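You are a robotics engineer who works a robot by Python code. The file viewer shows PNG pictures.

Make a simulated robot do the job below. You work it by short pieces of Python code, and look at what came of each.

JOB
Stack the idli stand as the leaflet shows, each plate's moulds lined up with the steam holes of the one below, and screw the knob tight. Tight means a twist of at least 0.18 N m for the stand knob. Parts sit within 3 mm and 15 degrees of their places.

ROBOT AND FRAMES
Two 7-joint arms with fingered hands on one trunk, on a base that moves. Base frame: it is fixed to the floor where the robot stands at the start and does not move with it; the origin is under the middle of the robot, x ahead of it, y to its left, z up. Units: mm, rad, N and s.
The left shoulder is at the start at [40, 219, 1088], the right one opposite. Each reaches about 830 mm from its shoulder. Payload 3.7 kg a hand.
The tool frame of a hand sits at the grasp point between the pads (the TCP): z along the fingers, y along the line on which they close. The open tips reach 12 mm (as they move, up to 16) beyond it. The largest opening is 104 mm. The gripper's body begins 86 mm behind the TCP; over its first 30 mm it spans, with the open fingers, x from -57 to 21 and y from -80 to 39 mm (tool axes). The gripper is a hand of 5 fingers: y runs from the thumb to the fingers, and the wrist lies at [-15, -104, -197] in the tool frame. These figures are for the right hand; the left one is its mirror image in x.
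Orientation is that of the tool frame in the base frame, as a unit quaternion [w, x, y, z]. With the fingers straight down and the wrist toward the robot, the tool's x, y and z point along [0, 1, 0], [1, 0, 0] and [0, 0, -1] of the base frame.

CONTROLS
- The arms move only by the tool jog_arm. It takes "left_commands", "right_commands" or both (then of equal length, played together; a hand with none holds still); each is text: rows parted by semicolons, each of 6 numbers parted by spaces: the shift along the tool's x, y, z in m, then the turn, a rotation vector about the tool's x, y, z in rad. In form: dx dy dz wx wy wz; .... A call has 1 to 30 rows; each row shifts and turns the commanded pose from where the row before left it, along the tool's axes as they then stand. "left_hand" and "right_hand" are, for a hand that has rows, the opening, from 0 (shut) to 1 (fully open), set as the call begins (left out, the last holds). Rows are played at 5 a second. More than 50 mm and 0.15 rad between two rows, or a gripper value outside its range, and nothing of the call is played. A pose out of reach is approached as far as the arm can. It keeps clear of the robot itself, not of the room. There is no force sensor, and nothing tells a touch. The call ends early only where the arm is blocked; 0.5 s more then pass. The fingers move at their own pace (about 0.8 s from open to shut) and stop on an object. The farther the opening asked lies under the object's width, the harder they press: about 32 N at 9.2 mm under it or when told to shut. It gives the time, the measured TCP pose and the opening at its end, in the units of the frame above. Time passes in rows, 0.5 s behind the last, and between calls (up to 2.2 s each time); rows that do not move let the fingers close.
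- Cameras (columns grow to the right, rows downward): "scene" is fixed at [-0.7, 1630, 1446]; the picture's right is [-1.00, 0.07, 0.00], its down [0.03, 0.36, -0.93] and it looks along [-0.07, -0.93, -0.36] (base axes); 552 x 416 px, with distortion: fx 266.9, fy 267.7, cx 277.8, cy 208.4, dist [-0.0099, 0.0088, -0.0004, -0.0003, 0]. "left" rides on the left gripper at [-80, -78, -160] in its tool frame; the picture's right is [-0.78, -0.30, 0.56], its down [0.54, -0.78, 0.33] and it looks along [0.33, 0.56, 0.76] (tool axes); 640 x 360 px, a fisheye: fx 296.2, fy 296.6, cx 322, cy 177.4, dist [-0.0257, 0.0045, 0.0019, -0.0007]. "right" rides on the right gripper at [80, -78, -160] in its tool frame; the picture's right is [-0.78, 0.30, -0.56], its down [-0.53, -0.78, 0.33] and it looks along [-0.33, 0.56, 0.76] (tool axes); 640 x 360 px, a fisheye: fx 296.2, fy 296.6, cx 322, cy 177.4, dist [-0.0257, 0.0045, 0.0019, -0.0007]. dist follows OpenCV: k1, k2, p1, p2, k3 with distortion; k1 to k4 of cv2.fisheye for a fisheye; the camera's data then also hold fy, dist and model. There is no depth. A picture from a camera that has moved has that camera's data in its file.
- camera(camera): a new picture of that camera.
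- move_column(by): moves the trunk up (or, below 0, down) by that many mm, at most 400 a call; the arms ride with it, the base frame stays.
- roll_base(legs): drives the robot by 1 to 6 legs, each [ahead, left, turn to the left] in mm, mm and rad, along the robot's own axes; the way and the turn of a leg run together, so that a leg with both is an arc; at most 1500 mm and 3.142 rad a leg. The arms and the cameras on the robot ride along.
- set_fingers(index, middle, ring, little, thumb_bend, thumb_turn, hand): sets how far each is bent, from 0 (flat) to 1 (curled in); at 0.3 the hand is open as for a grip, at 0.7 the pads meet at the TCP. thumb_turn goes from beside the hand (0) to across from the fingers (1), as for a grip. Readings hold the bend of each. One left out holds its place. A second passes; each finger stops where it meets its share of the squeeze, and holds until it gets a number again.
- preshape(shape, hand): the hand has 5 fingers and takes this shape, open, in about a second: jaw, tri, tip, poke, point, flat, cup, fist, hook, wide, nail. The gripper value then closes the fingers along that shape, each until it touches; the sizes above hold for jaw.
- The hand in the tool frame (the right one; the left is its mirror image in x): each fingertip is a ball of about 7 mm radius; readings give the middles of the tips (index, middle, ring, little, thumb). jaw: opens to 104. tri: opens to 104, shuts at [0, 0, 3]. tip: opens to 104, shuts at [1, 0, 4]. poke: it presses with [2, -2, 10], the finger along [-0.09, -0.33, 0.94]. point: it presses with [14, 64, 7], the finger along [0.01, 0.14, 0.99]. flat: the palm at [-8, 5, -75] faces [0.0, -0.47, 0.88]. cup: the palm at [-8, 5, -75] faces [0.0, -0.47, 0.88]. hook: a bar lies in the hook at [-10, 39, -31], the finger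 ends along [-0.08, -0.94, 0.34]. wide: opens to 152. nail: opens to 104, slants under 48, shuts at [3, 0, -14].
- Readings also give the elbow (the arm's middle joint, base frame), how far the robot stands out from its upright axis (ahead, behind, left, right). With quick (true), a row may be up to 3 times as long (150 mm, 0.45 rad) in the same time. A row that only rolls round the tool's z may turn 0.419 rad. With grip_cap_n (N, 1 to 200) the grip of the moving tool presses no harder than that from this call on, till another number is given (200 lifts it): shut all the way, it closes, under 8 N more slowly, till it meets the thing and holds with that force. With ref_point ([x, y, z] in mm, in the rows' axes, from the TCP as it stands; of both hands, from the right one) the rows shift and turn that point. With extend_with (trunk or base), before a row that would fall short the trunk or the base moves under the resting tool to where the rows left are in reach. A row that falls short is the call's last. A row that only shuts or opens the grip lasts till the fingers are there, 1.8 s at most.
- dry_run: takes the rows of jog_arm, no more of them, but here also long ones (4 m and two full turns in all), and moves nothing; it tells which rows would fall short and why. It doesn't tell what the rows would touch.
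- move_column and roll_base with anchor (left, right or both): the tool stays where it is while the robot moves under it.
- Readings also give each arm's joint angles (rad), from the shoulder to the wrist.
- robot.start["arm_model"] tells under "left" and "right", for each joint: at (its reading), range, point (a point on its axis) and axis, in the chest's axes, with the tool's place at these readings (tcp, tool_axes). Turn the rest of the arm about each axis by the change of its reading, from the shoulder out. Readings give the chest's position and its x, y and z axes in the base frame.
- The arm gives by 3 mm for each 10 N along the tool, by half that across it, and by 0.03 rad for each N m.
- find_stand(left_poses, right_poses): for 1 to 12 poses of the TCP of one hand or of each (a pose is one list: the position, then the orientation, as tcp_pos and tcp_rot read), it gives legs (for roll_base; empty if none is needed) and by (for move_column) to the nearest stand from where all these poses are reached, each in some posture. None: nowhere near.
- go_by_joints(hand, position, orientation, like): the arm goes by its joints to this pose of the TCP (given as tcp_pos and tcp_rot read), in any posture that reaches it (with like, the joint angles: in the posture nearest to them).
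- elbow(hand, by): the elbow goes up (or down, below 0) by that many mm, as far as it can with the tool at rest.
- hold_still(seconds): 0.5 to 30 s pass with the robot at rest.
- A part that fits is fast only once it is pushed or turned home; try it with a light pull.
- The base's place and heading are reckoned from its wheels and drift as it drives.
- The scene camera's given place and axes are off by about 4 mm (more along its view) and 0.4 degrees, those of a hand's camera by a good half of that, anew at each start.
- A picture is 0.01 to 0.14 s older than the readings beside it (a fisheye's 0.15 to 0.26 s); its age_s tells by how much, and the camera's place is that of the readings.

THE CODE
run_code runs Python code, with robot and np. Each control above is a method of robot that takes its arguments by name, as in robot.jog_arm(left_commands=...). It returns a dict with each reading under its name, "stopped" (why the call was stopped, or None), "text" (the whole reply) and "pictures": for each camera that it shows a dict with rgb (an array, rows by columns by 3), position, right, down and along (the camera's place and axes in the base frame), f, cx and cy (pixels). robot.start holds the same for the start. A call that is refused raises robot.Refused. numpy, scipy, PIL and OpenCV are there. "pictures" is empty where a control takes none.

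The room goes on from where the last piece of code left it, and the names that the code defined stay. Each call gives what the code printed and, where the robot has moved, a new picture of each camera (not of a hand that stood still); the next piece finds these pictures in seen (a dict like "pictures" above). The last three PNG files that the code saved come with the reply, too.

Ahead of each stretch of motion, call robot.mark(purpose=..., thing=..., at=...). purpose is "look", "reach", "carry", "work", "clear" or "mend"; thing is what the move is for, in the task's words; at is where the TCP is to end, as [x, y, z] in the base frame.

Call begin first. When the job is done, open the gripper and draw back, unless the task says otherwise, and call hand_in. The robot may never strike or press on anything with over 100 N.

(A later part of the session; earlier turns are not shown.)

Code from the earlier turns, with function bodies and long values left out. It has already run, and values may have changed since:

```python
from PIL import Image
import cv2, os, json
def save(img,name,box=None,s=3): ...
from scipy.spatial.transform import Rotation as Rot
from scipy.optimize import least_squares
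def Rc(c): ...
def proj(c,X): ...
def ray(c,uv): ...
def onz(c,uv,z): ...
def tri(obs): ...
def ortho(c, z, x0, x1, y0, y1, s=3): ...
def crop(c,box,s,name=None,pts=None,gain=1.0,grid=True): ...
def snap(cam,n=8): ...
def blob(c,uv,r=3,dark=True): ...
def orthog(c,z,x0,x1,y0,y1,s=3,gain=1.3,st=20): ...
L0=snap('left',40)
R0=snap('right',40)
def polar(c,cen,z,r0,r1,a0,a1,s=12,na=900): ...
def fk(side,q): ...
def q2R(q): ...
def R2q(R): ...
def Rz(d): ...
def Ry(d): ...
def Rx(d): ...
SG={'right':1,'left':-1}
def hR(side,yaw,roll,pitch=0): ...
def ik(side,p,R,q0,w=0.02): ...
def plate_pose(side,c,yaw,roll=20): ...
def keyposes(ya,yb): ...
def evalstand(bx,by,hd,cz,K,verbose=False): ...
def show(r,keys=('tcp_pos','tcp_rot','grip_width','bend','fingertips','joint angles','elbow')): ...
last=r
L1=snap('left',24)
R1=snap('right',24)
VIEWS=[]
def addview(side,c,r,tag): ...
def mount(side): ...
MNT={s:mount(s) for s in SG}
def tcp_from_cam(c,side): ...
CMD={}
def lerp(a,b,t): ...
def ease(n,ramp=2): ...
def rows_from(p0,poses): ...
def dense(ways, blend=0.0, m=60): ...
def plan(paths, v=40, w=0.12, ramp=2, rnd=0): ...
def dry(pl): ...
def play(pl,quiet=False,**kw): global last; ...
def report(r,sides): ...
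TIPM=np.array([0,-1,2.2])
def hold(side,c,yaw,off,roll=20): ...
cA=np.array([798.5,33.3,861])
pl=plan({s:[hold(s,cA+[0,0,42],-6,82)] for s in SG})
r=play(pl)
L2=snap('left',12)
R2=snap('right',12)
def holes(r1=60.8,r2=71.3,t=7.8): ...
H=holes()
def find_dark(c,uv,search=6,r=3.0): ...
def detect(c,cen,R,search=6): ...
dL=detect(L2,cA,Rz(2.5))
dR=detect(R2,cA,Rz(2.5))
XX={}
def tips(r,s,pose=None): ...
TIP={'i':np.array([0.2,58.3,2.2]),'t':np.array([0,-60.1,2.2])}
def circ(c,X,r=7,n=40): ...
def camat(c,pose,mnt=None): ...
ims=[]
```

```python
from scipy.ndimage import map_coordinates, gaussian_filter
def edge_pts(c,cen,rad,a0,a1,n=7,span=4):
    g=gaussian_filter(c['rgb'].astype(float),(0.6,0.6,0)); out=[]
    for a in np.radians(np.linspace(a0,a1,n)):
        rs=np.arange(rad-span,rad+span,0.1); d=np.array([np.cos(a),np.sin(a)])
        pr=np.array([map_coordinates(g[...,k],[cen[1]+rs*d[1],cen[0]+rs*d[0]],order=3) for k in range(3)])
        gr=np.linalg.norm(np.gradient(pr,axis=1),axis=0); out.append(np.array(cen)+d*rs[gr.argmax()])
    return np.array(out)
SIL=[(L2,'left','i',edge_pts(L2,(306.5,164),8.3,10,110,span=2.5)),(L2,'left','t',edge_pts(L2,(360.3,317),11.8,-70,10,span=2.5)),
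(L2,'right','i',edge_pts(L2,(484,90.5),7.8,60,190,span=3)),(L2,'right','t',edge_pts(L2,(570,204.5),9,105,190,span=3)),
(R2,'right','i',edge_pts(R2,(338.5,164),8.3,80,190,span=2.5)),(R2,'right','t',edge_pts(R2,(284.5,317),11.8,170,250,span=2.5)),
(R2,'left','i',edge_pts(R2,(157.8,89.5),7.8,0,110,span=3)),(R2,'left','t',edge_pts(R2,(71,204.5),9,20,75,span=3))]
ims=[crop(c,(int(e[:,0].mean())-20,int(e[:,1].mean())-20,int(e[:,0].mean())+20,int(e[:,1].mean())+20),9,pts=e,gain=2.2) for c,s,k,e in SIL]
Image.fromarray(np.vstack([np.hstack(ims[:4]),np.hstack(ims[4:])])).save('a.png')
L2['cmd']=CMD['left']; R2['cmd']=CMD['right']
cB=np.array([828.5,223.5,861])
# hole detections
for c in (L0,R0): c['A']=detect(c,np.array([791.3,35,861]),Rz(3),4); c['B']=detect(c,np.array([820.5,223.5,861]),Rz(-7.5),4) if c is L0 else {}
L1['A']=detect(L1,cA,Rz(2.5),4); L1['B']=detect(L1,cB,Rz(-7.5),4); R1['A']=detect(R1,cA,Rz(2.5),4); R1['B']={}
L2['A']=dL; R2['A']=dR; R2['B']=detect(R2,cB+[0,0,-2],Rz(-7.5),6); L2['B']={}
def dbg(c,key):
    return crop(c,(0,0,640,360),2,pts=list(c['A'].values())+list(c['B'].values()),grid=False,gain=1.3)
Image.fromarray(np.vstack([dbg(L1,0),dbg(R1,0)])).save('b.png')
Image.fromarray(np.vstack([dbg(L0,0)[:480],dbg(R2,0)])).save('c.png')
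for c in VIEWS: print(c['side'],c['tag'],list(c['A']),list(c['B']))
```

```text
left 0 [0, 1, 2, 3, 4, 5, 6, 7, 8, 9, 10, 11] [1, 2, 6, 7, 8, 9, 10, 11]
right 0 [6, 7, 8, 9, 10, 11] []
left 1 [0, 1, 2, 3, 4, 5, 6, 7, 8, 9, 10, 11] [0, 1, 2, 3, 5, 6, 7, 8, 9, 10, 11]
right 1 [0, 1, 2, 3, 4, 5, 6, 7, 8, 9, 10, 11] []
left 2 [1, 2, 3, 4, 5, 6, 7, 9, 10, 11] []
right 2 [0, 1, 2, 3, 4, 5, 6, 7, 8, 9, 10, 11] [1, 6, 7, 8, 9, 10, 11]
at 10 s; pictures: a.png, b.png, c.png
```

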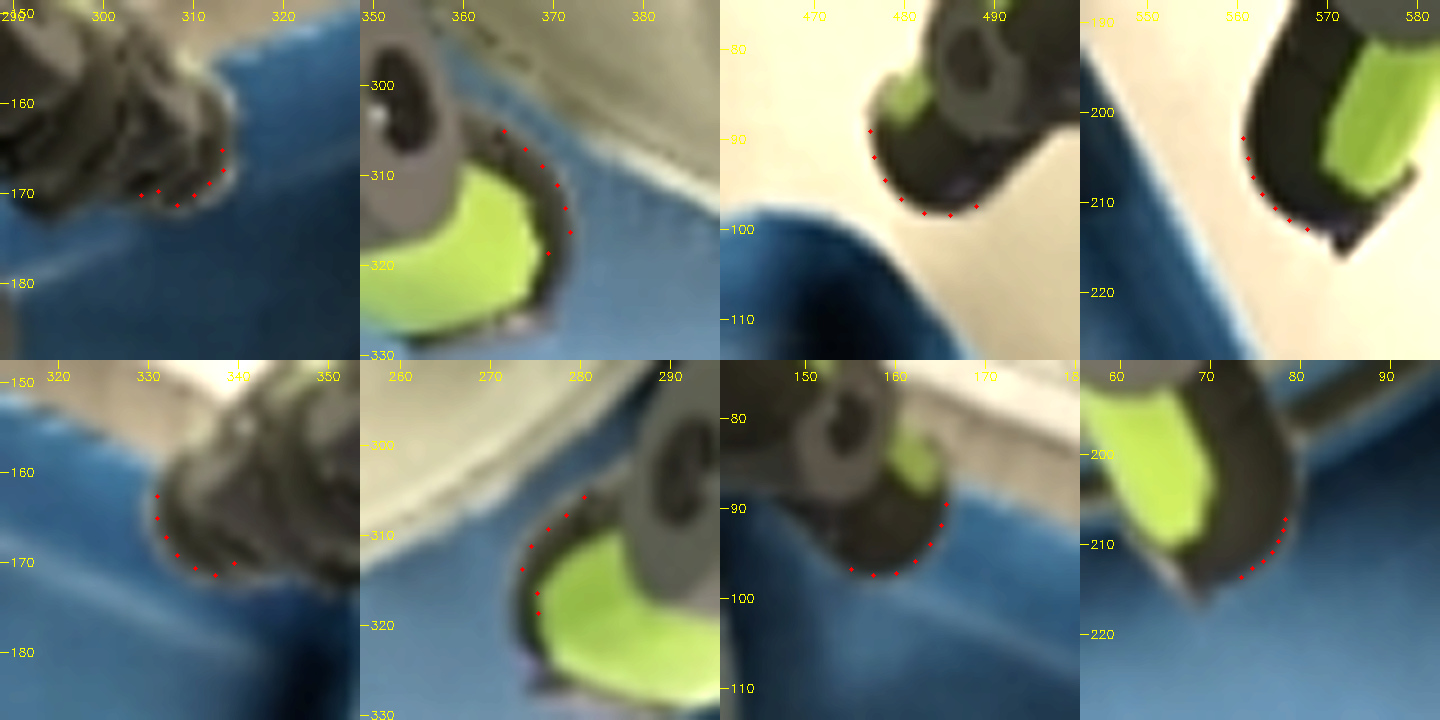

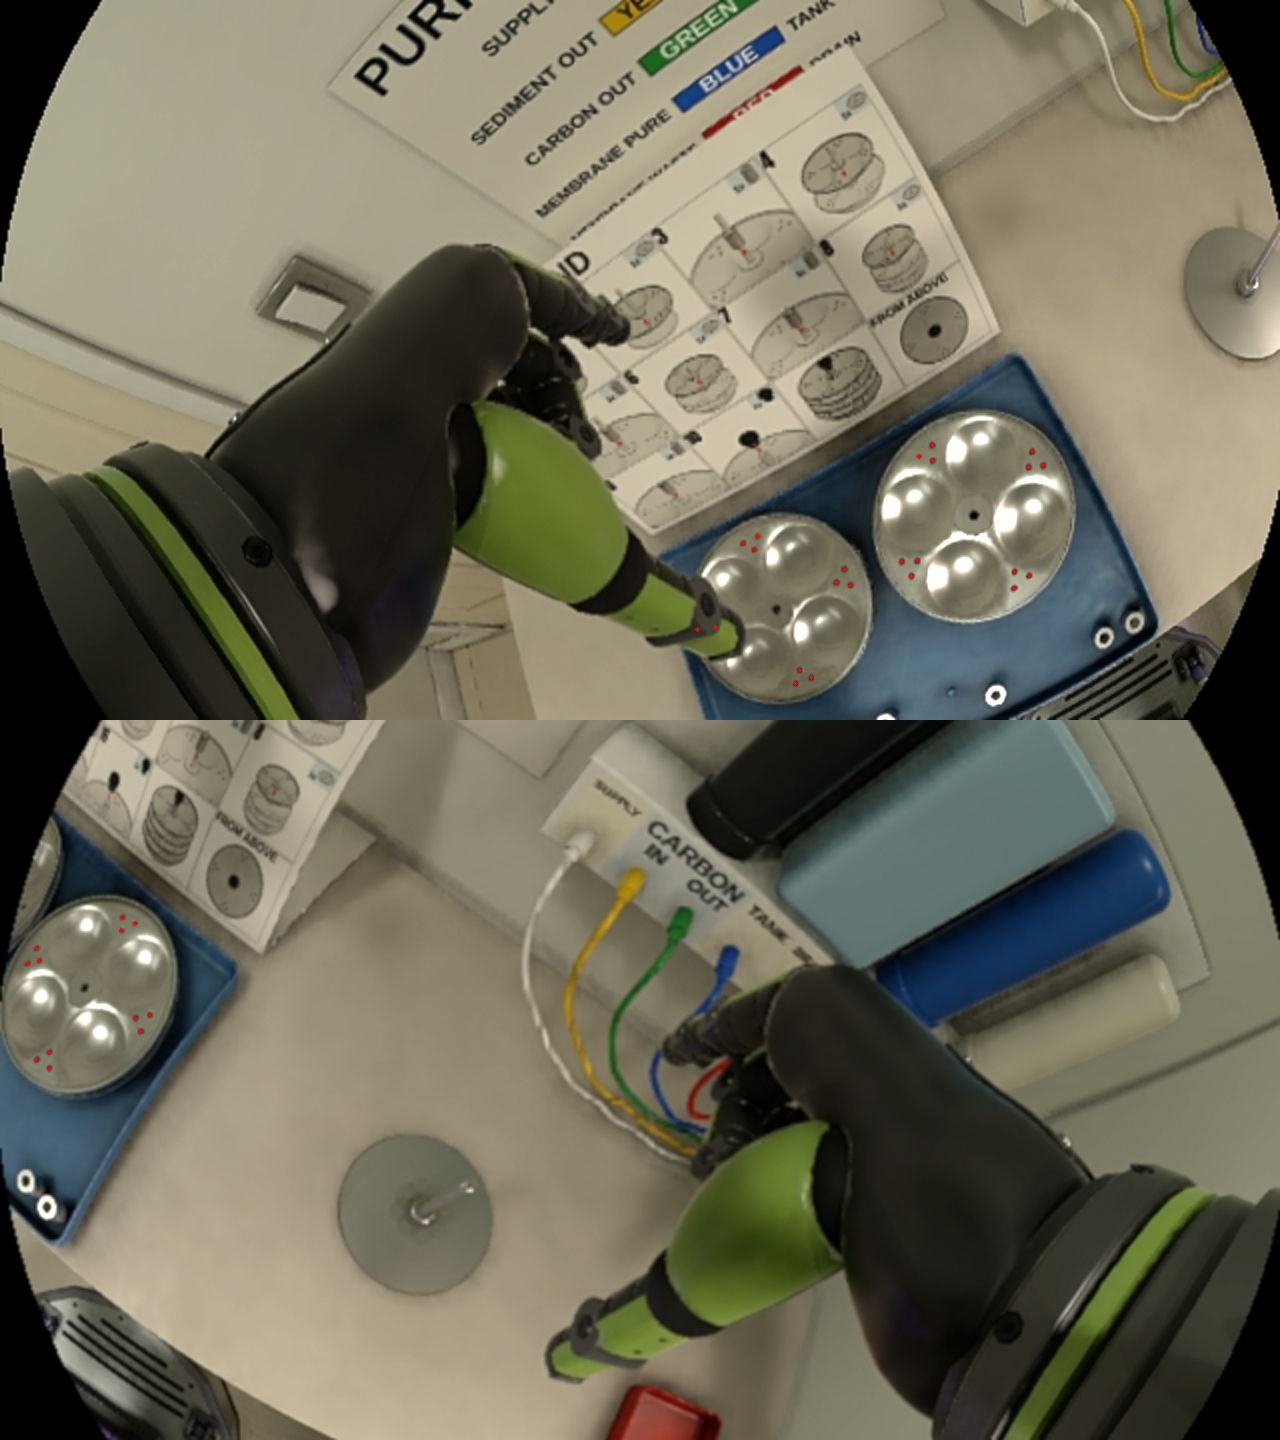

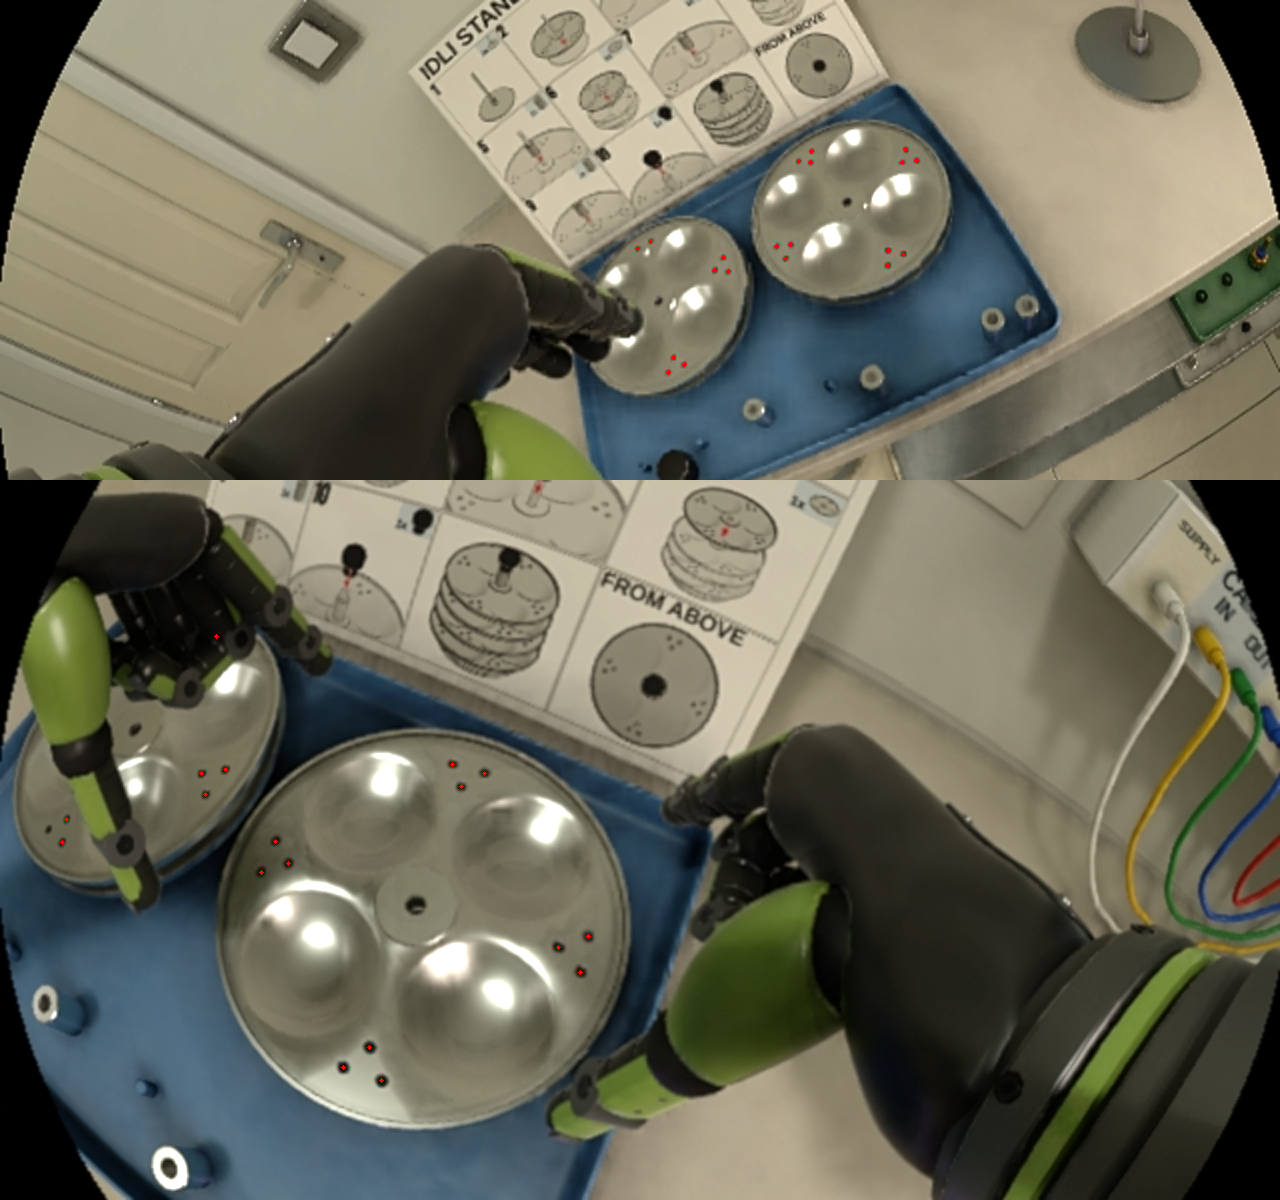

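```python
for k in (3,5): L1['B'].pop(k,None)
for k in (1,6,7,8): R2['B'].pop(k,None)
SIL[0]=(L2,'left','i',np.array([(314.7,163.4),(313.9,168.4),(310.8,171.4),(307.3,172.2)]))
SIL[1]=(L2,'left','t',np.array([(372.1,315.9),(371.2,309.8),(368.4,306.3),(371.4,321.5)]))
SIL[4]=(R2,'right','i',np.array([(330.4,162.8),(331.2,167.8),(334.3,171.2),(338.7,172.3)]))
SIL[5]=(R2,'right','t',np.array([(272.7,316.5),(273.8,310.9),(276.9,307.1),(273.4,321.5)]))
L0['pts']={'s1':(513.83,152.54),'s2':(496.02,159.2),'s3':(435.21,188.16),'s4':(375.98,204.44),'collar':(569,16.5),'cA':(423.03,100.48)}
R0['pts']={'s1':(116.04,89.37),'s2':(106.26,76.47),'s3':(73.48,40.22),'s4':(56.96,7.66),'collar':(310.5,135.5),'cA':(157.07,11.13)}
L1['pts']={'s1':blob(L1,(567,311),3.5),'s2':blob(L1,(552,319),3.5),'s3':blob(L1,(498,347.5),3.5),'cA':blob(L1,(487,257.5),4)}
R1['pts']={'s1':blob(R1,(23.5,243.5),3.5),'s2':blob(R1,(13,230.5),3),'collar':(211.6,245),'cA':blob(R1,(42.5,134),3)}
L2['pts']={'s1':blob(L2,(589.5,328),5),'s2':blob(L2,(563.5,344),5),'cA':(433.4,212.6)}
R2['pts']={'s3':blob(R2,(84,343.5),5),'s4':blob(R2,(22,261),4),'cA':(207.3,212.2)}
class Prob:
    def __init__(s): s.x0=[]; s.ix={}; s.sig=[]
    def add(s,k,v,sig=1e4):
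        v=np.atleast_1d(np.array(v,float)); s.ix[k]=slice(len(s.x0),len(s.x0)+len(v)); s.x0+=list(v); s.sig+=list(np.broadcast_to(sig,v.shape))
    def solve(s,fun,**kw):
        x0=np.array(s.x0); sg=np.array(s.sig)
        def f(x): return np.r_[fun({k:x[i] for k,i in s.ix.items()}),(x-x0)/sg]
        o=least_squares(f,x0,loss='soft_l1',f_scale=2.0,x_scale='jac',**kw)
        cov=np.linalg.inv(o.jac.T@o.jac); sd=np.sqrt(np.diag(cov))
        return {k:o.x[i] for k,i in s.ix.items()},{k:sd[i] for k,i in s.ix.items()},o
def rv(d): return Rot.from_rotvec(np.radians(d)).as_matrix()
def lg(R): return np.degrees(Rot.from_matrix(R).as_rotvec())
M0={}
for s in SG:
    g=SG[s]; M0[s]=(np.array([80.*g,-78,-160]),Rot.from_rotvec(np.radians([38.55,-38.55*g,-143.6*g])).as_matrix())
def mnt_of(x,s): return M0[s][0]+x['m'+s][:3],M0[s][1]@rv(x['m'+s][3:])
def vpose(x,c):
    d=x['v'+c['side']+c['tag']]; return c['tcp']+d[:3],rv(d[3:])@c['Rt']
def vprior(c,pose):
    p,R=pose; t,M=M0[c['side']]
    out=[(p+R@t-c['position'])/1.0, lg(Rot.from_matrix(Rc(c)).as_matrix().T@M@R.T)/0.12]
    return np.concatenate(out)
def bundle():
    pr=Prob()
    for s in SG: pr.add('m'+s,np.zeros(6),[1.4]*3+[0.15]*3); pr.add('off'+s,np.zeros(6),[1.2]*3+[0.15]*3)
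    for c in VIEWS: pr.add('v'+c['side']+c['tag'],np.zeros(6),[1.0]*3+[0.12]*3)
    pr.add('odo',[7,-2,0],[10,10,1]); pr.add('A',[798.5,33.3,2.5]); pr.add('B',[828.5,223.5,-7.5]); pr.add('z',860); pr.add('h',[60.8,71.3,7.8]); pr.add('hub',1.3,3)
    for k,v in dict(s1=(635,-31,861),s2=(642,-3,861),s3=(657,95,861),s4=(685,185,861),collar=(775,-318,853)).items(): pr.add(k,v)
    pr.add('tipi',TIP['i'],0.5); pr.add('tipt',TIP['t'],0.5); pr.add('rad',[7,7],0.6)
    def fun(x,dbg=False):
        res=[]; Hh=holes(*x['h'])
        for c in VIEWS:
            pose=vpose(x,c); cc=camat(c,pose,mnt_of(x,c['side'])); res.append(vprior(c,pose))
            if 'cmd' in c:
                o=x['off'+c['side']]; res.append(np.r_[(pose[0]-c['cmd'][0]-o[:3])/0.6,(lg(pose[1]@c['cmd'][1].T)-o[3:])/0.2])
            def W(X):
                X=np.atleast_2d(X)
                return (X-np.r_[x['odo'][:2],0]-[790,0,0])@Rz(x['odo'][2])+[790,0,0] if c['tag']=='0' else X
            for k in 'AB':
                if c.get(k):
                    X=np.r_[x[k][:2],x['z']]+Hh[list(c[k])]@Rz(x[k][2]).T
                    e=proj(cc,W(X))-np.array(list(c[k].values())); res.append(e.ravel()/0.3)
                    if dbg: print(c['side'],c['tag'],k,np.sqrt((e**2).mean()).round(2))
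            for k,uv in c.get('pts',{}).items():
                X=np.r_[x['A'][:2],x['z']+x['hub']] if k=='cA' else x[k]
                e=proj(cc,W(X))[0]-uv; res.append(e/0.4)
                if dbg: print('    ',k,e)
        for c,s,k,e in SIL:
            o=[v for v in VIEWS if v['tag']==c['tag'] and v['side']==s][0]; p,R=vpose(x,o)
            X=p+R@(x['tip'+k]*[SG[s],1,1]); cc=camat(c,vpose(x,c),mnt_of(x,c['side']))
            d=np.linalg.norm(np.cross(ray(cc,e),X-cc['position']),axis=1)-x['rad'][0 if k=='i' else 1]
            res.append(d/0.7)
            if dbg: print('sil',c['side'],s,k,d)
        return np.concatenate(res)
    x,sd,o=pr.solve(fun); fun(x,True); return x,sd
X1,SD=bundle()
for k in X1: print(k,X1[k],SD[k])
```

```text
left 0 A 0.12
left 0 B 0.11
     s1 [-0.44 -0.06]
     s2 [-0.05  0.  ]
     s3 [ 0.06 -0.01]
     s4 [-0.  -0.1]
     collar [0.03 0.43]
     cA [0.17 0.18]
right 0 A 0.12
     s1 [0.06 0.05]
     s2 [0.06 0.01]
     s3 [-0.16 -0.14]
     s4 [0.01 0.2 ]
     collar [ 0.4  -0.17]
     cA [-0.02  0.1 ]
left 1 A 0.13
left 1 B 0.1
     s1 [ 0.14 -0.06]
     s2 [-0.01 -0.09]
     s3 [-0.17 -0.05]
     cA [-0.01 -0.16]
right 1 A 0.1
     s1 [0.01 0.19]
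     s2 [-0.13  0.1 ]
     collar [-0.08  0.  ]
     cA [-0.07 -0.04]
left 2 A 0.19
     s1 [0.03 0.05]
     s2 [-0.01  0.  ]
     cA [ 0.11 -0.12]
right 2 A 0.08
right 2 B 0.09
     s3 [0.1  0.06]
     s4 [-0.09 -0.04]
     cA [-0.05 -0.09]
sil left left i [-0.08  0.32  0.23 -0.15]
sil left left t [-0.06  0.4   0.57  0.4 ]
sil left right i [ 0.24  0.2   0.19 -0.06 -0.21 -0.1   0.09]
sil left right t [ 0.32  0.11 -0.01 -0.06 -0.   -0.09  0.2 ]
sil right right i [-0.21 -0.1  -0.07 -0.26]
sil right right t [-0.33 -0.    0.27 -0.1 ]
sil right left i [ 0.07 -0.04 -0.13 -0.04  0.11 -0.08 -0.25]
sil right left t [-0.37 -0.18 -0.25 -0.13 -0.24 -0.27 -0.08]
mright [-0.5  -0.23  2.84  0.05  0.2   0.06] [0.57 0.58 0.69 0.1  0.1  0.08]
offright [ 0.76  1.06  0.13 -0.08  0.08 -0.05] [0.67 0.72 0.69 0.13 0.13 0.13]
mleft [ 0.67 -0.62  1.54  0.06 -0.08  0.09] [0.57 0.59 0.69 0.09 0.09 0.09]
offleft [-0.41  0.75  0.58 -0.06  0.05  0.04] [0.66 0.69 0.69 0.13 0.13 0.12]
vleft0 [-0.27 -0.43 -0.6   0.09 -0.02 -0.01] [0.63 0.67 0.63 0.08 0.07 0.08]
vright0 [-0.01  0.5   1.54 -0.01 -0.11  0.02] [0.63 0.67 0.67 0.08 0.08 0.07]
vleft1 [ 0.61 -0.56 -0.53 -0.09 -0.06  0.  ] [0.56 0.56 0.59 0.07 0.07 0.07]
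vright1 [-0.91  0.75  0.49 -0.08 -0.   -0.03] [0.62 0.64 0.65 0.07 0.07 0.07]
vleft2 [ 0.43  0.33 -0.71 -0.02  0.09 -0.04] [0.46 0.5  0.52 0.07 0.07 0.07]
vright2 [ 0.48  0.8  -0.67 -0.05  0.03 -0.  ] [0.46 0.54 0.55 0.07 0.07 0.07]
odo [ 0.88 -1.27 -0.08] [0.96 0.89 0.11]
A [799.7   35.28   2.44] [0.62 0.5  0.09]
B [830.07 228.8   -7.51] [0.73 0.76 0.16]
z [851.18] [0.88]
h [61.89 72.93  8.03] [0.17 0.18 0.06]
hub [0.64] [0.44]
s1 [632.87 -30.35 851.17] [0.72 0.61 1.02]
s2 [640.03  -2.2  851.21] [0.71 0.59 1.02]
s3 [655.5   98.21 851.14] [0.72 0.67 1.14]
s4 [685.33 191.37 851.36] [0.77 0.93 1.26]
collar [ 774.34 -322.16  844.2 ] [1.13 1.06 1.79]
tipi [ 0.11 58.26  2.12] [0.4  0.41 0.45]
tipt [  0.11 -59.95   1.86] [0.44 0.41 0.47]
rad [6.74 7.02] [0.36 0.41]
at 10 s; pictures: none, as the robot has not moved
```

```python
SILs=SIL; SIL=[]
import io,contextlib
with contextlib.redirect_stdout(io.StringIO()): Xb,SDb=bundle()
SIL=SILs
for k in ('mright','mleft','z','h','A','odo','vleft2','vright2'): print(k,Xb[k],SDb[k])
def cal(c,x=None):
    x=x or X1; return camat(c,vpose(x,c),mnt_of(x,c['side']))
H=holes(*X1['h'])
cA=np.r_[X1['A'][:2],X1['z']]; cB=np.r_[X1['B'][:2],X1['z']]
Image.fromarray(np.vstack([polar(cal(c),cA,cA[2],75,105,0,360,na=1300) for c in (L2,R2,L1)])).save('a.png')
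def ring(cen,r,z,n=90):
    t=np.linspace(0,2*np.pi,n,endpoint=False); return np.c_[cen[0]+r*np.cos(t),cen[1]+r*np.sin(t),np.full(n,z)]
c=cal(R2)
crop(c,(0,70,160,220),8,'b.png',gain=1.8,pts=proj(c,np.vstack([ring(cB,90,cB[2]+4),ring(cB,90,cB[2]-12)])))
Image.fromarray(np.hstack([orthog(cal(c),825,690,860,-407,-237,3) for c in (R1,L1,R0)])).save('c.png')
```

```text
mright [-0.51  0.24  0.98  0.04  0.21  0.02] [1.06 1.09 1.05 0.1  0.11 0.1 ]
mleft [-0.66 -0.23 -0.03  0.08 -0.09  0.05] [1.13 1.09 1.02 0.09 0.1  0.11]
z [854.01] [1.53]
h [61.7  72.69  8.  ] [0.21 0.24 0.06]
A [799.84  34.42   2.4 ] [1.18 1.14 0.11]
odo [ 1.49 -0.93 -0.08] [1.08 0.94 0.11]
vleft2 [ 0.42 -0.04 -0.8  -0.04  0.07 -0.04] [0.53 0.55 0.62 0.08 0.08 0.07]
vright2 [ 0.54  0.87 -0.17 -0.04  0.05 -0.01] [0.55 0.61 0.6  0.07 0.08 0.07]
at 10 s; pictures: a.png, b.png, c.png
```

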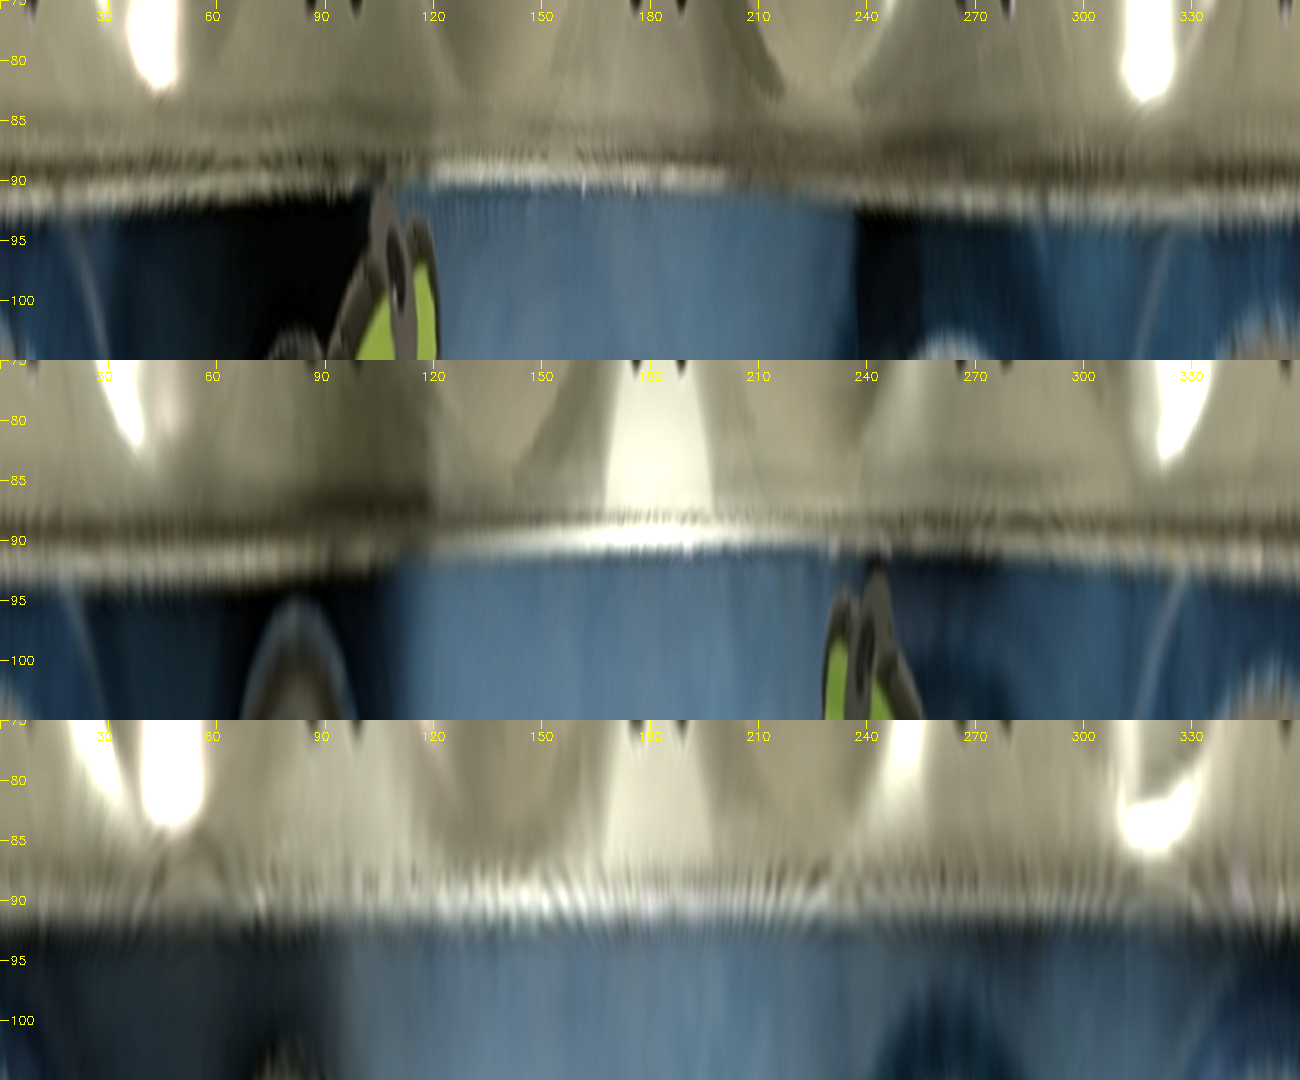

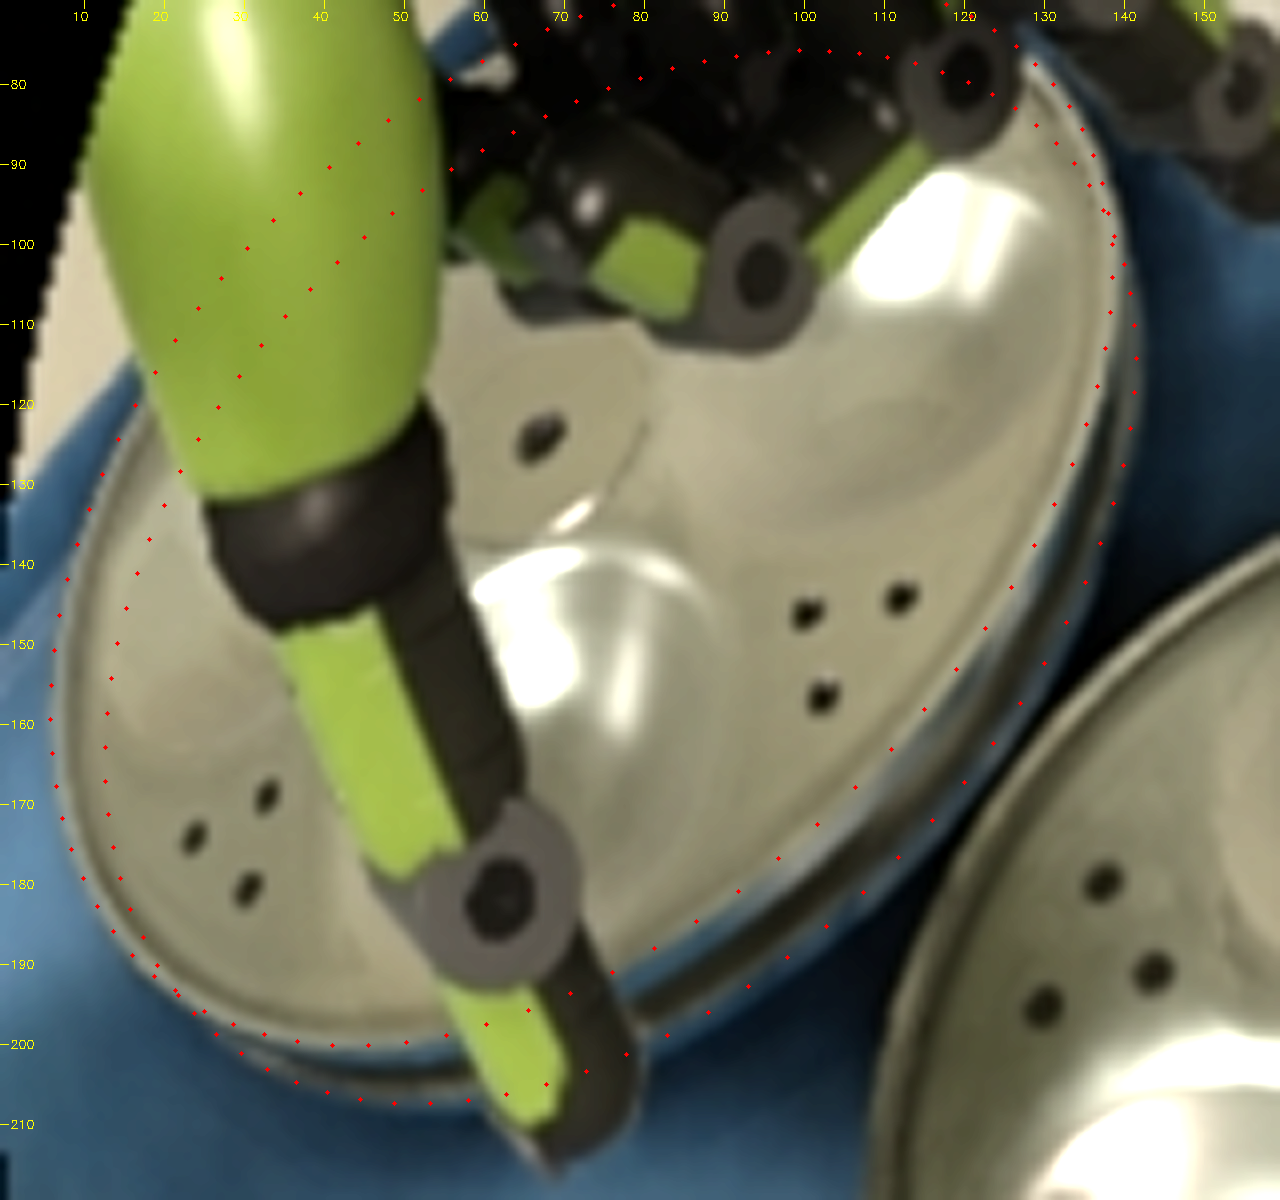

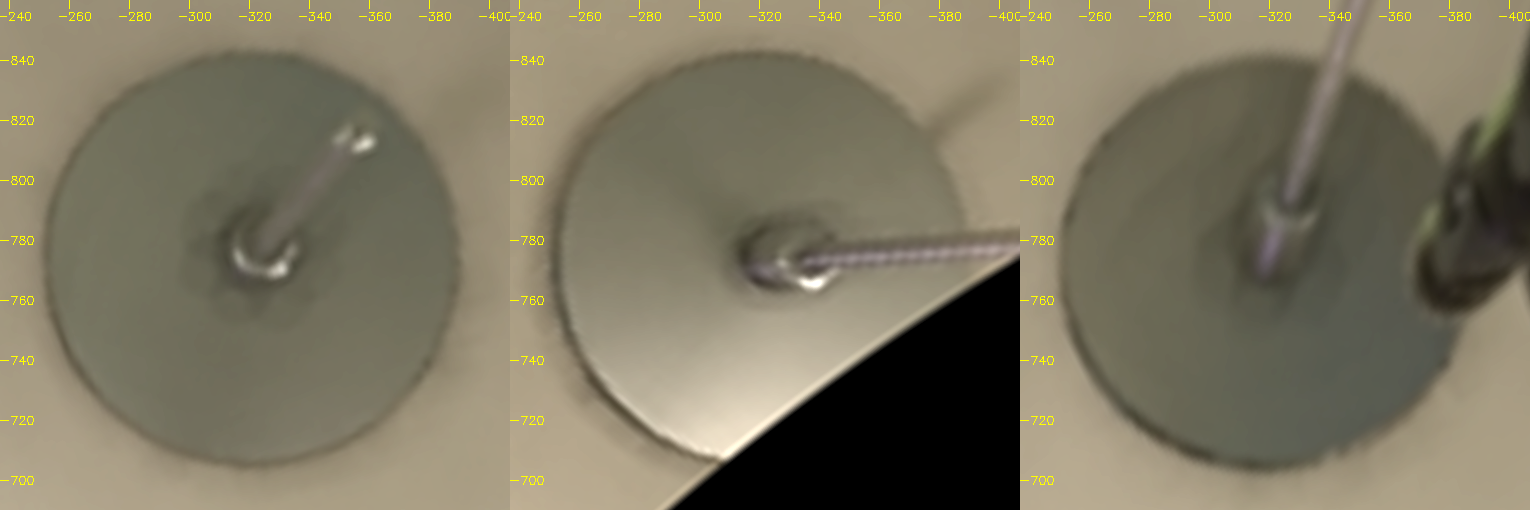

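```python
for s,c in (('left',L2),('right',R2)):
    p,R=vpose(X1,c); o=X1['off'+s]; CMD[s]=(CMD[s][0]+o[:3],rv(o[3:])@CMD[s][1]); c['cmd']=CMD[s]
    print(s,p-CMD[s][0])
p,R=vpose(X1,L2)
for n,a,b in (('midDIP',(94.7,103.5),(292.5,217)),('midPIP',(120.3,79),(284,180)),('thumbIP',(62,182.2),(353.3,302))):
    X,e=tri([(cal(R2),a),(cal(L2),b)]); print(n,R.T@(X-p),e,'above tips',X[2]-(p+R@TIPM)[2])
print('tray corner',tri([(cal(L2),(470,100.5)),(cal(R2),(353,176)),(cal(R1),(118,125.5)),(cal(L1),(507,178))]))
OFF0=np.sqrt(96.9**2-59.1**2); print(OFF0)
pl=plan({s:[hold(s,cA+[0,0,1.8],-6,OFF0+4.5)] for s in SG},v=18)
dry(pl)
```

```text
left [-0.1   0.18  0.14]
right [0.18 0.25 0.03]
midDIP [  3.26   3.56 -31.03] [[-0.1, 0.3], [-0.1, -0.3]] above tips 30.060866763345985
midPIP [  2.72  31.72 -29.74] [[-0.3, 0.8], [-0.4, -1.0]] above tips 28.973639261801168
thumbIP [ -9.33 -53.85 -18.82] [[0.0, -0.1], [0.0, 0.1]] above tips 23.054440267492282
tray corner (array([888.67, -82.07, 839.68]), [[-0.0, 0.8], [-0.6, -0.5], [0.0, -0.4], [0.7, -0.3]])
76.79062442772556
4 rows: every row is in reach
left fingertips at the last pose, as now bent (base frame): [[867.0, 110.0, 855.0], [808.0, 142.0, 897.0], [807.0, 160.0, 899.0], [807.0, 173.0, 902.0], [750.0, 123.0, 854.0]]
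right fingertips at the last pose, as now bent (base frame): [[849.0, -53.0, 854.0], [785.0, -72.0, 897.0], [780.0, -89.0, 899.0], [778.0, -101.0, 901.0], [732.0, -41.0, 854.0]]
at 10 s; pictures: scene
```

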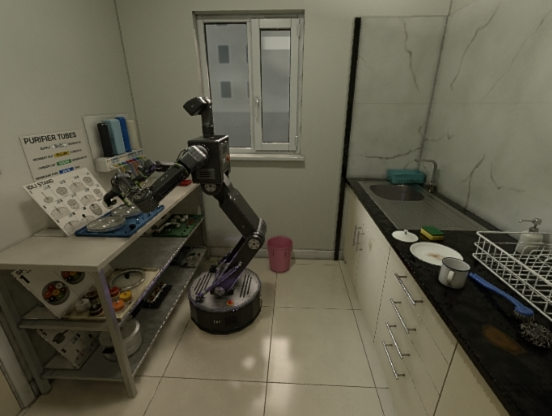

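```python
r=play(pl)
def look(tag,n=10,sides=('left','right')):
    out=[]
    for s in sides:
        c=snap(s,n)
        c['side']=s; c['tcp']=np.array(last[s+'_tcp_pos']); c['Rt']=q2R(last[s+'_tcp_rot']); c['tag']=tag; c['cmd']=CMD[s]; c['tips']=np.array(last[s+'_fingertips']); out.append(c)
    return out
def cmdcam(c,x=None): return camat(c,c['cmd'],mnt_of(x or X1,c['side']))
L3,R3=look('3')
for c in (L3,R3):
    c['A']=detect(cmdcam(c),cA,Rz(2.44),5); c['B']=detect(cmdcam(c),cB,Rz(-7.5),4) if c is R3 else {}
    print(c['side'],{k:(proj(cmdcam(c),cA+Rz(2.44)@H[k])[0]-v).round(1).tolist() for k,v in c['A'].items()},list(c['B']))
ims=[]
for c in (L3,R3):
    cc=cmdcam(c); row=[]
    for s in (c['side'],'left' if c['side']=='right' else 'right'):
        for k in 'it':
            X=CMD[s][0]+CMD[s][1]@TIP[k]; u,v=proj(cc,X)[0]
            row.append(crop(c,(int(u)-25,int(v)-25,int(u)+25,int(v)+25),7,pts=np.vstack([circ(cc,X,n=24),proj(cc,ring(cA,90,cA[2]+4,200))]),gain=2.2))
    ims.append(np.hstack(row))
Image.fromarray(np.vstack(ims)).save('a.png')
```

```text
right cmd [792.12 -46.42 855.04] read-cmd [ 1.18 -0.18  0.36] w 104.0 q [0.855, 0.401, -1.119, 1.637, -2.648, 1.117, -1.93]
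left cmd [809.27 116.77 855.04] read-cmd [0.73 2.83 1.86] w 103.9 q [0.684, 0.764, -0.864, 1.751, 0.737, -0.986, 0.927]
clock 11.2 chest [258.4, 16.7, 1195.9]
left {0: [0.7, -1.8], 1: [0.8, -1.5], 2: [0.5, -1.8], 3: [0.5, -1.1], 4: [0.5, -0.5], 5: [0.2, -0.9], 6: [2.3, -1.1], 7: [2.6, -1.0], 8: [2.4, -0.7], 9: [1.6, -2.1], 10: [1.5, -2.4], 11: [1.6, -1.9]} []
right {0: [2.0, 0.4], 1: [1.3, -0.3], 2: [1.5, -0.4], 3: [0.4, -0.1], 4: [0.1, -0.4], 5: [0.7, -0.4], 6: [0.5, 0.8], 7: [0.6, 1.0], 8: [0.3, 0.8], 9: [1.8, 0.3], 10: [2.2, 0.2], 11: [2.0, 0.4]} [6, 7, 9, 10, 11]
at 11 s; pictures: scene, right, left, a.png
```

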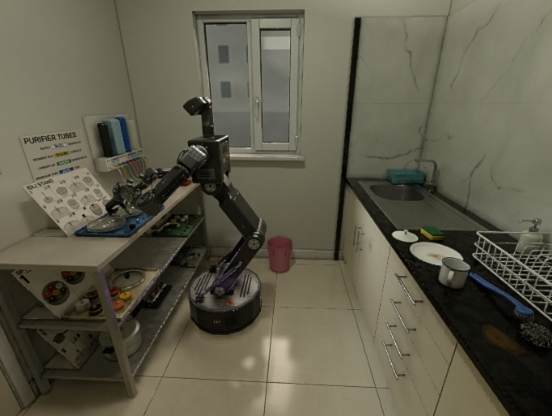

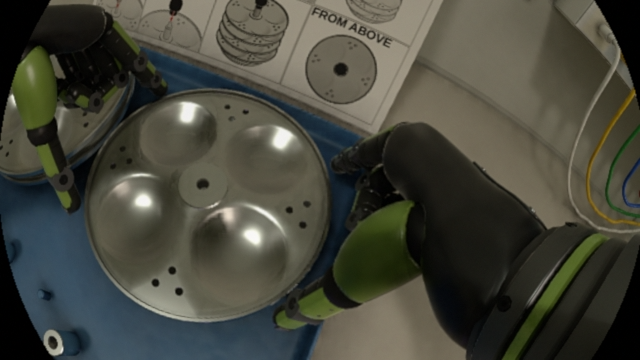

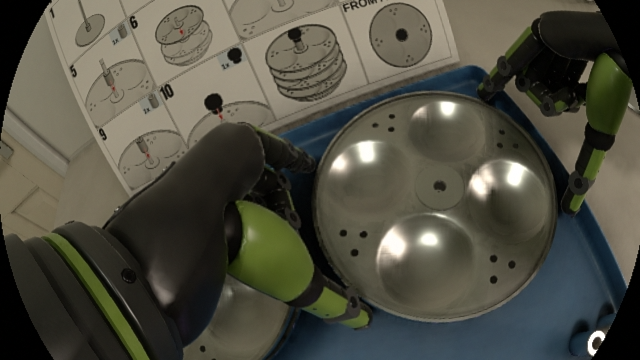

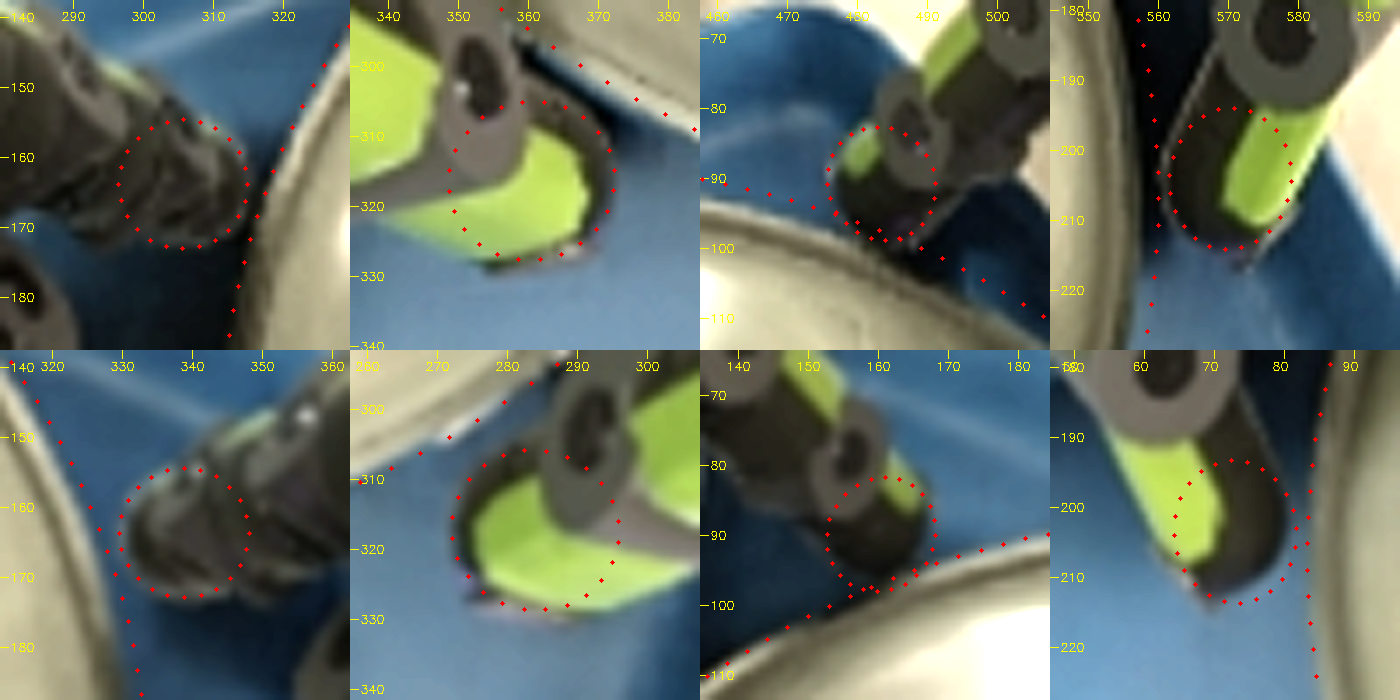

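```python
R3['B']={k:v for k,v in R3['B'].items() if k>=9}
VIEWS+= [L3,R3]
SIL+=[(L3,'right','i',edge_pts(L3,(483.7,91.5),7.8,100,190,span=2.5)),(L3,'right','t',edge_pts(L3,(569.5,205),9,105,190,span=2.5)),
(R3,'left','i',edge_pts(R3,(159,88.5),7.8,0,70,span=2.5)),(R3,'left','t',edge_pts(R3,(72.3,202.8),9,0,75,span=2.5))]
X1,SD=bundle()
for k in X1:
    if k[0]!='v' or k[-1] in '23': print(k,X1[k],SD[k])
H=holes(*X1['h']); cA=np.r_[X1['A'][:2],X1['z']]; cB=np.r_[X1['B'][:2],X1['z']]
def pnp(c,det,cen,R):
    ks=list(det); uv=np.array([det[k] for k in ks])
    def f(x): return (proj(c,cen+x[:3]+H[ks]@(rv(x[3:])@R).T)-uv).ravel()
    o=least_squares(f,np.zeros(6),loss='soft_l1',f_scale=0.3); return cen+o.x[:3],rv(o.x[3:])@R,np.sqrt((o.fun**2).mean())
for c in (L3,R3):
    p,R=vpose(X1,c); print(c['side'],'true-cmd',p-c['cmd'][0],lg(R@c['cmd'][1].T))
    for k in 'it':
        X=p+R@(X1['tip'+k]*[SG[c['side']],1,1])-cA; print('  ',k,'r',np.hypot(X[0],X[1]),'z',X[2])
    cc,RR,e=pnp(cmdcam(c),c['A'],cA,Rz(2.44)); print('  pnp',cc,lg(RR),e)
Image.fromarray(np.vstack([polar(cal(c),cA,cA[2]+4,80,105,0,360,na=1300,s=16) for c in (L3,R3)])).save('a.png')
```

```text
left 0 A 0.12
left 0 B 0.13
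     s1 [-0.45 -0.07]
     s2 [-0.05 -0.01]
     s3 [ 0.03 -0.01]
     s4 [-0.02 -0.11]
     collar [0.14 0.38]
     cA [0.18 0.18]
right 0 A 0.12
     s1 [0.14 0.05]
     s2 [0.13 0.01]
     s3 [-0.18 -0.17]
     s4 [-0.04  0.16]
     collar [ 0.34 -0.15]
     cA [-0.05  0.09]
left 1 A 0.14
left 1 B 0.1
     s1 [ 0.2  -0.02]
     s2 [ 0.05 -0.05]
     s3 [-0.15  0.02]
     cA [ 0.   -0.15]
right 1 A 0.1
     s1 [0.04 0.15]
     s2 [-0.11  0.07]
     collar [-0.08 -0.08]
     cA [-0.07 -0.04]
left 2 A 0.21
     s1 [0.02 0.11]
     s2 [-0.03  0.04]
     cA [ 0.1  -0.12]
right 2 A 0.11
right 2 B 0.11
     s3 [0.15 0.05]
     s4 [-0.06 -0.02]
     cA [-0.08 -0.08]
left 3 A 0.14
right 3 A 0.28
right 3 B 3.03
sil left left i [-0.28  0.1   0.11 -0.12]
sil left left t [0.05 0.38 0.46 0.61]
sil left right i [ 0.25  0.03 -0.09 -0.38 -0.49 -0.27  0.09]
sil left right t [ 0.52  0.23  0.03 -0.11 -0.13 -0.28 -0.05]
sil right right i [-0.45 -0.42 -0.31 -0.28]
sil right right t [-0.17 -0.07  0.04  0.23]
sil right left i [ 0.1  -0.13 -0.33 -0.29 -0.16 -0.3  -0.37]
sil right left t [-0.41 -0.19 -0.24 -0.09 -0.17 -0.18  0.05]
sil left right i [ 0.86  0.23  1.16  2.26 -0.66 -0.38 -0.23]
sil left right t [-0.19 -0.16 -0.37 -0.57  0.59  0.28  0.83]
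sil right left i [ 0.11 -0.3  -0.71  1.79  1.    0.04  0.27]
sil right left t [ 0.13  0.06 -0.1  -0.09 -0.22 -0.28 -0.19]
mright [-0.1  -0.56  1.9   0.02  0.23  0.01] [0.5  0.53 0.62 0.09 0.08 0.07]
offright [ 0.35  0.4   0.08 -0.12  0.02 -0.04] [0.53 0.59 0.58 0.12 0.11 0.11]
mleft [ 0.38 -0.75  1.17  0.05 -0.14  0.13] [0.52 0.54 0.62 0.08 0.09 0.08]
offleft [ 0.02  0.66  0.77 -0.1   0.05  0.03] [0.52 0.58 0.61 0.12 0.11 0.11]
vleft2 [ 0.7   1.22 -0.72  0.01  0.08 -0.02] [0.38 0.44 0.42 0.07 0.07 0.06]
vright2 [ 1.    1.61 -1.15 -0.06  0.02  0.01] [0.38 0.43 0.45 0.07 0.07 0.06]
vleft3 [-0.85 -2.41 -0.14 -0.01  0.06 -0.06] [0.39 0.46 0.44 0.07 0.07 0.06]
vright3 [-1.09  0.05  0.27 -0.03  0.03 -0.05] [0.39 0.44 0.45 0.07 0.08 0.06]
odo [ 0.82 -0.71 -0.08] [0.89 0.86 0.1 ]
A [800.01  36.23   2.47] [0.54 0.4  0.08]
B [830.56 230.26  -7.46] [0.63 0.61 0.15]
z [850.87] [0.71]
h [62.01 73.03  8.03] [0.14 0.16 0.04]
hub [0.67] [0.44]
s1 [632.88 -29.55 851.03] [0.63 0.54 0.9 ]
s2 [640.04  -1.37 851.1 ] [0.63 0.52 0.91]
s3 [655.47  99.24 851.13] [0.64 0.58 1.03]
s4 [685.39 192.58 851.29] [0.69 0.84 1.14]
collar [ 774.66 -322.02  843.61] [1.08 0.97 1.71]
tipi [ 0.12 58.25  2.48] [0.39 0.4  0.45]
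tipt [  0.09 -59.88   1.62] [0.43 0.4  0.51]
rad [6.56 7.01] [0.3 0.4]
left true-cmd [-0.12  0.42  1.72] [-0.32  0.1   0.01]
   i r 99.74548255041576 z 3.5356818187057115
   t r 100.20634680808028 z 4.476229153480858
  pnp [800.15  35.8  848.57] [ 0.23 -0.27  2.44] 0.11745690329600639
right true-cmd [ 0.09 -0.13  0.63] [-0.29 -0.05 -0.08]
   i r 101.33139147968922 z 2.5839878471480233
   t r 101.35322535920282 z 3.222725983576197
  pnp [799.92  36.53 850.17] [ 0.18 -0.17  2.58] 0.20404299416640312
at 11 s; pictures: a.png
```

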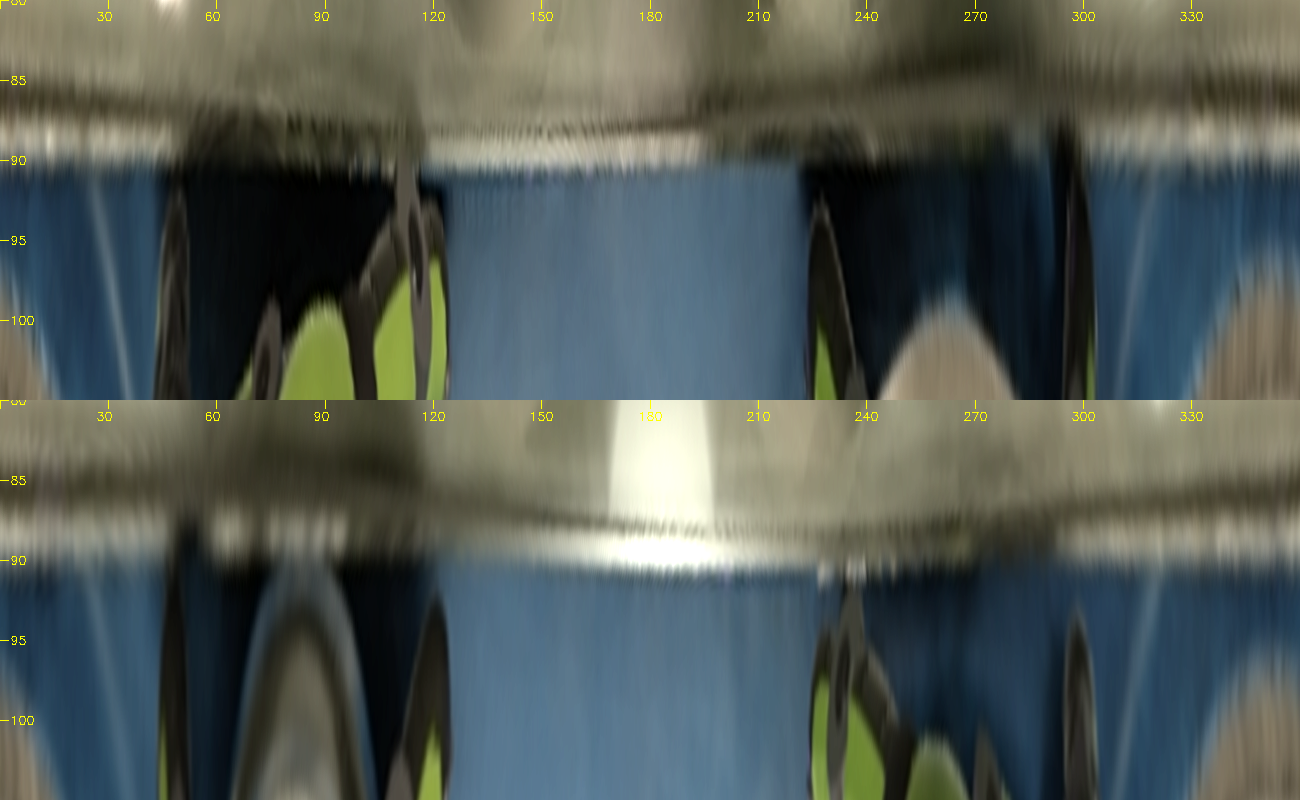

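```python
R3['B']={}
ey=Rz(-6)@np.array([0,1.,0])
def sh(pose,d): return pose[0]+np.array(d,float),pose[1]
G0={'left':sh(CMD['left'],[0,0,-3.2]-3.6*ey),'right':sh(CMD['right'],[0,0,-2.1]+5.3*ey)}
pl={s:[sh(G0[s],-SG[s]*ey*d) for d in (2,0,-1.5,-3)] for s in SG}
r=play(pl); show(r,('bend','fingertips'))
L4,R4=look('4')
for c in (L4,R4):
    c['A']=detect(cmdcam(c),cA,Rz(2.44),8)
    cc,RR,e=pnp(cmdcam(c),c['A'],cA,Rz(2.44)); print(c['side'],len(c['A']),'pnp',cc,lg(RR),e)
```

```text
right cmd [792.99 -38.16 852.94] read-cmd [-0.39 -2.24  0.16] w 104.0 q [0.857, 0.384, -1.126, 1.627, -2.66, 1.121, -1.923]
left cmd [808.58 110.21 851.84] read-cmd [0.02 0.39 2.16] w 103.9 q [0.679, 0.747, -0.869, 1.749, 0.712, -0.991, 0.942]
clock 12.5 chest [258.4, 16.7, 1195.8]
stopped None clock 12.5
  left bend [0.29, 0.93, 0.95, 0.96, 0.3, 0.97]
  left fingertips [[0.7, 60.3, 2.3], [8.8, -3.7, -46.4], [24.8, -7.0, -54.9], [35.9, -8.1, -61.8], [0.7, -59.8, 2.0]]
  right bend [0.3, 0.93, 0.95, 0.96, 0.29, 0.98]
  right fingertips [[0.5, 58.3, 2.3], [-8.7, -4.2, -47.0], [-25.5, -6.9, -54.5], [-36.1, -8.2, -61.1], [-0.8, -60.6, 0.9]]
  base [253.7, 15.7, -0.123] chest [258.4, 16.7, 1195.8]
left 12 pnp [800.09  34.77 849.04] [ 0.25 -0.08  1.4 ] 0.06668096952721833
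right 12 pnp [801.02  36.91 851.1 ] [0.27 0.18 1.63] 0.44601214600849326
at 12 s; pictures: scene, right, left
```

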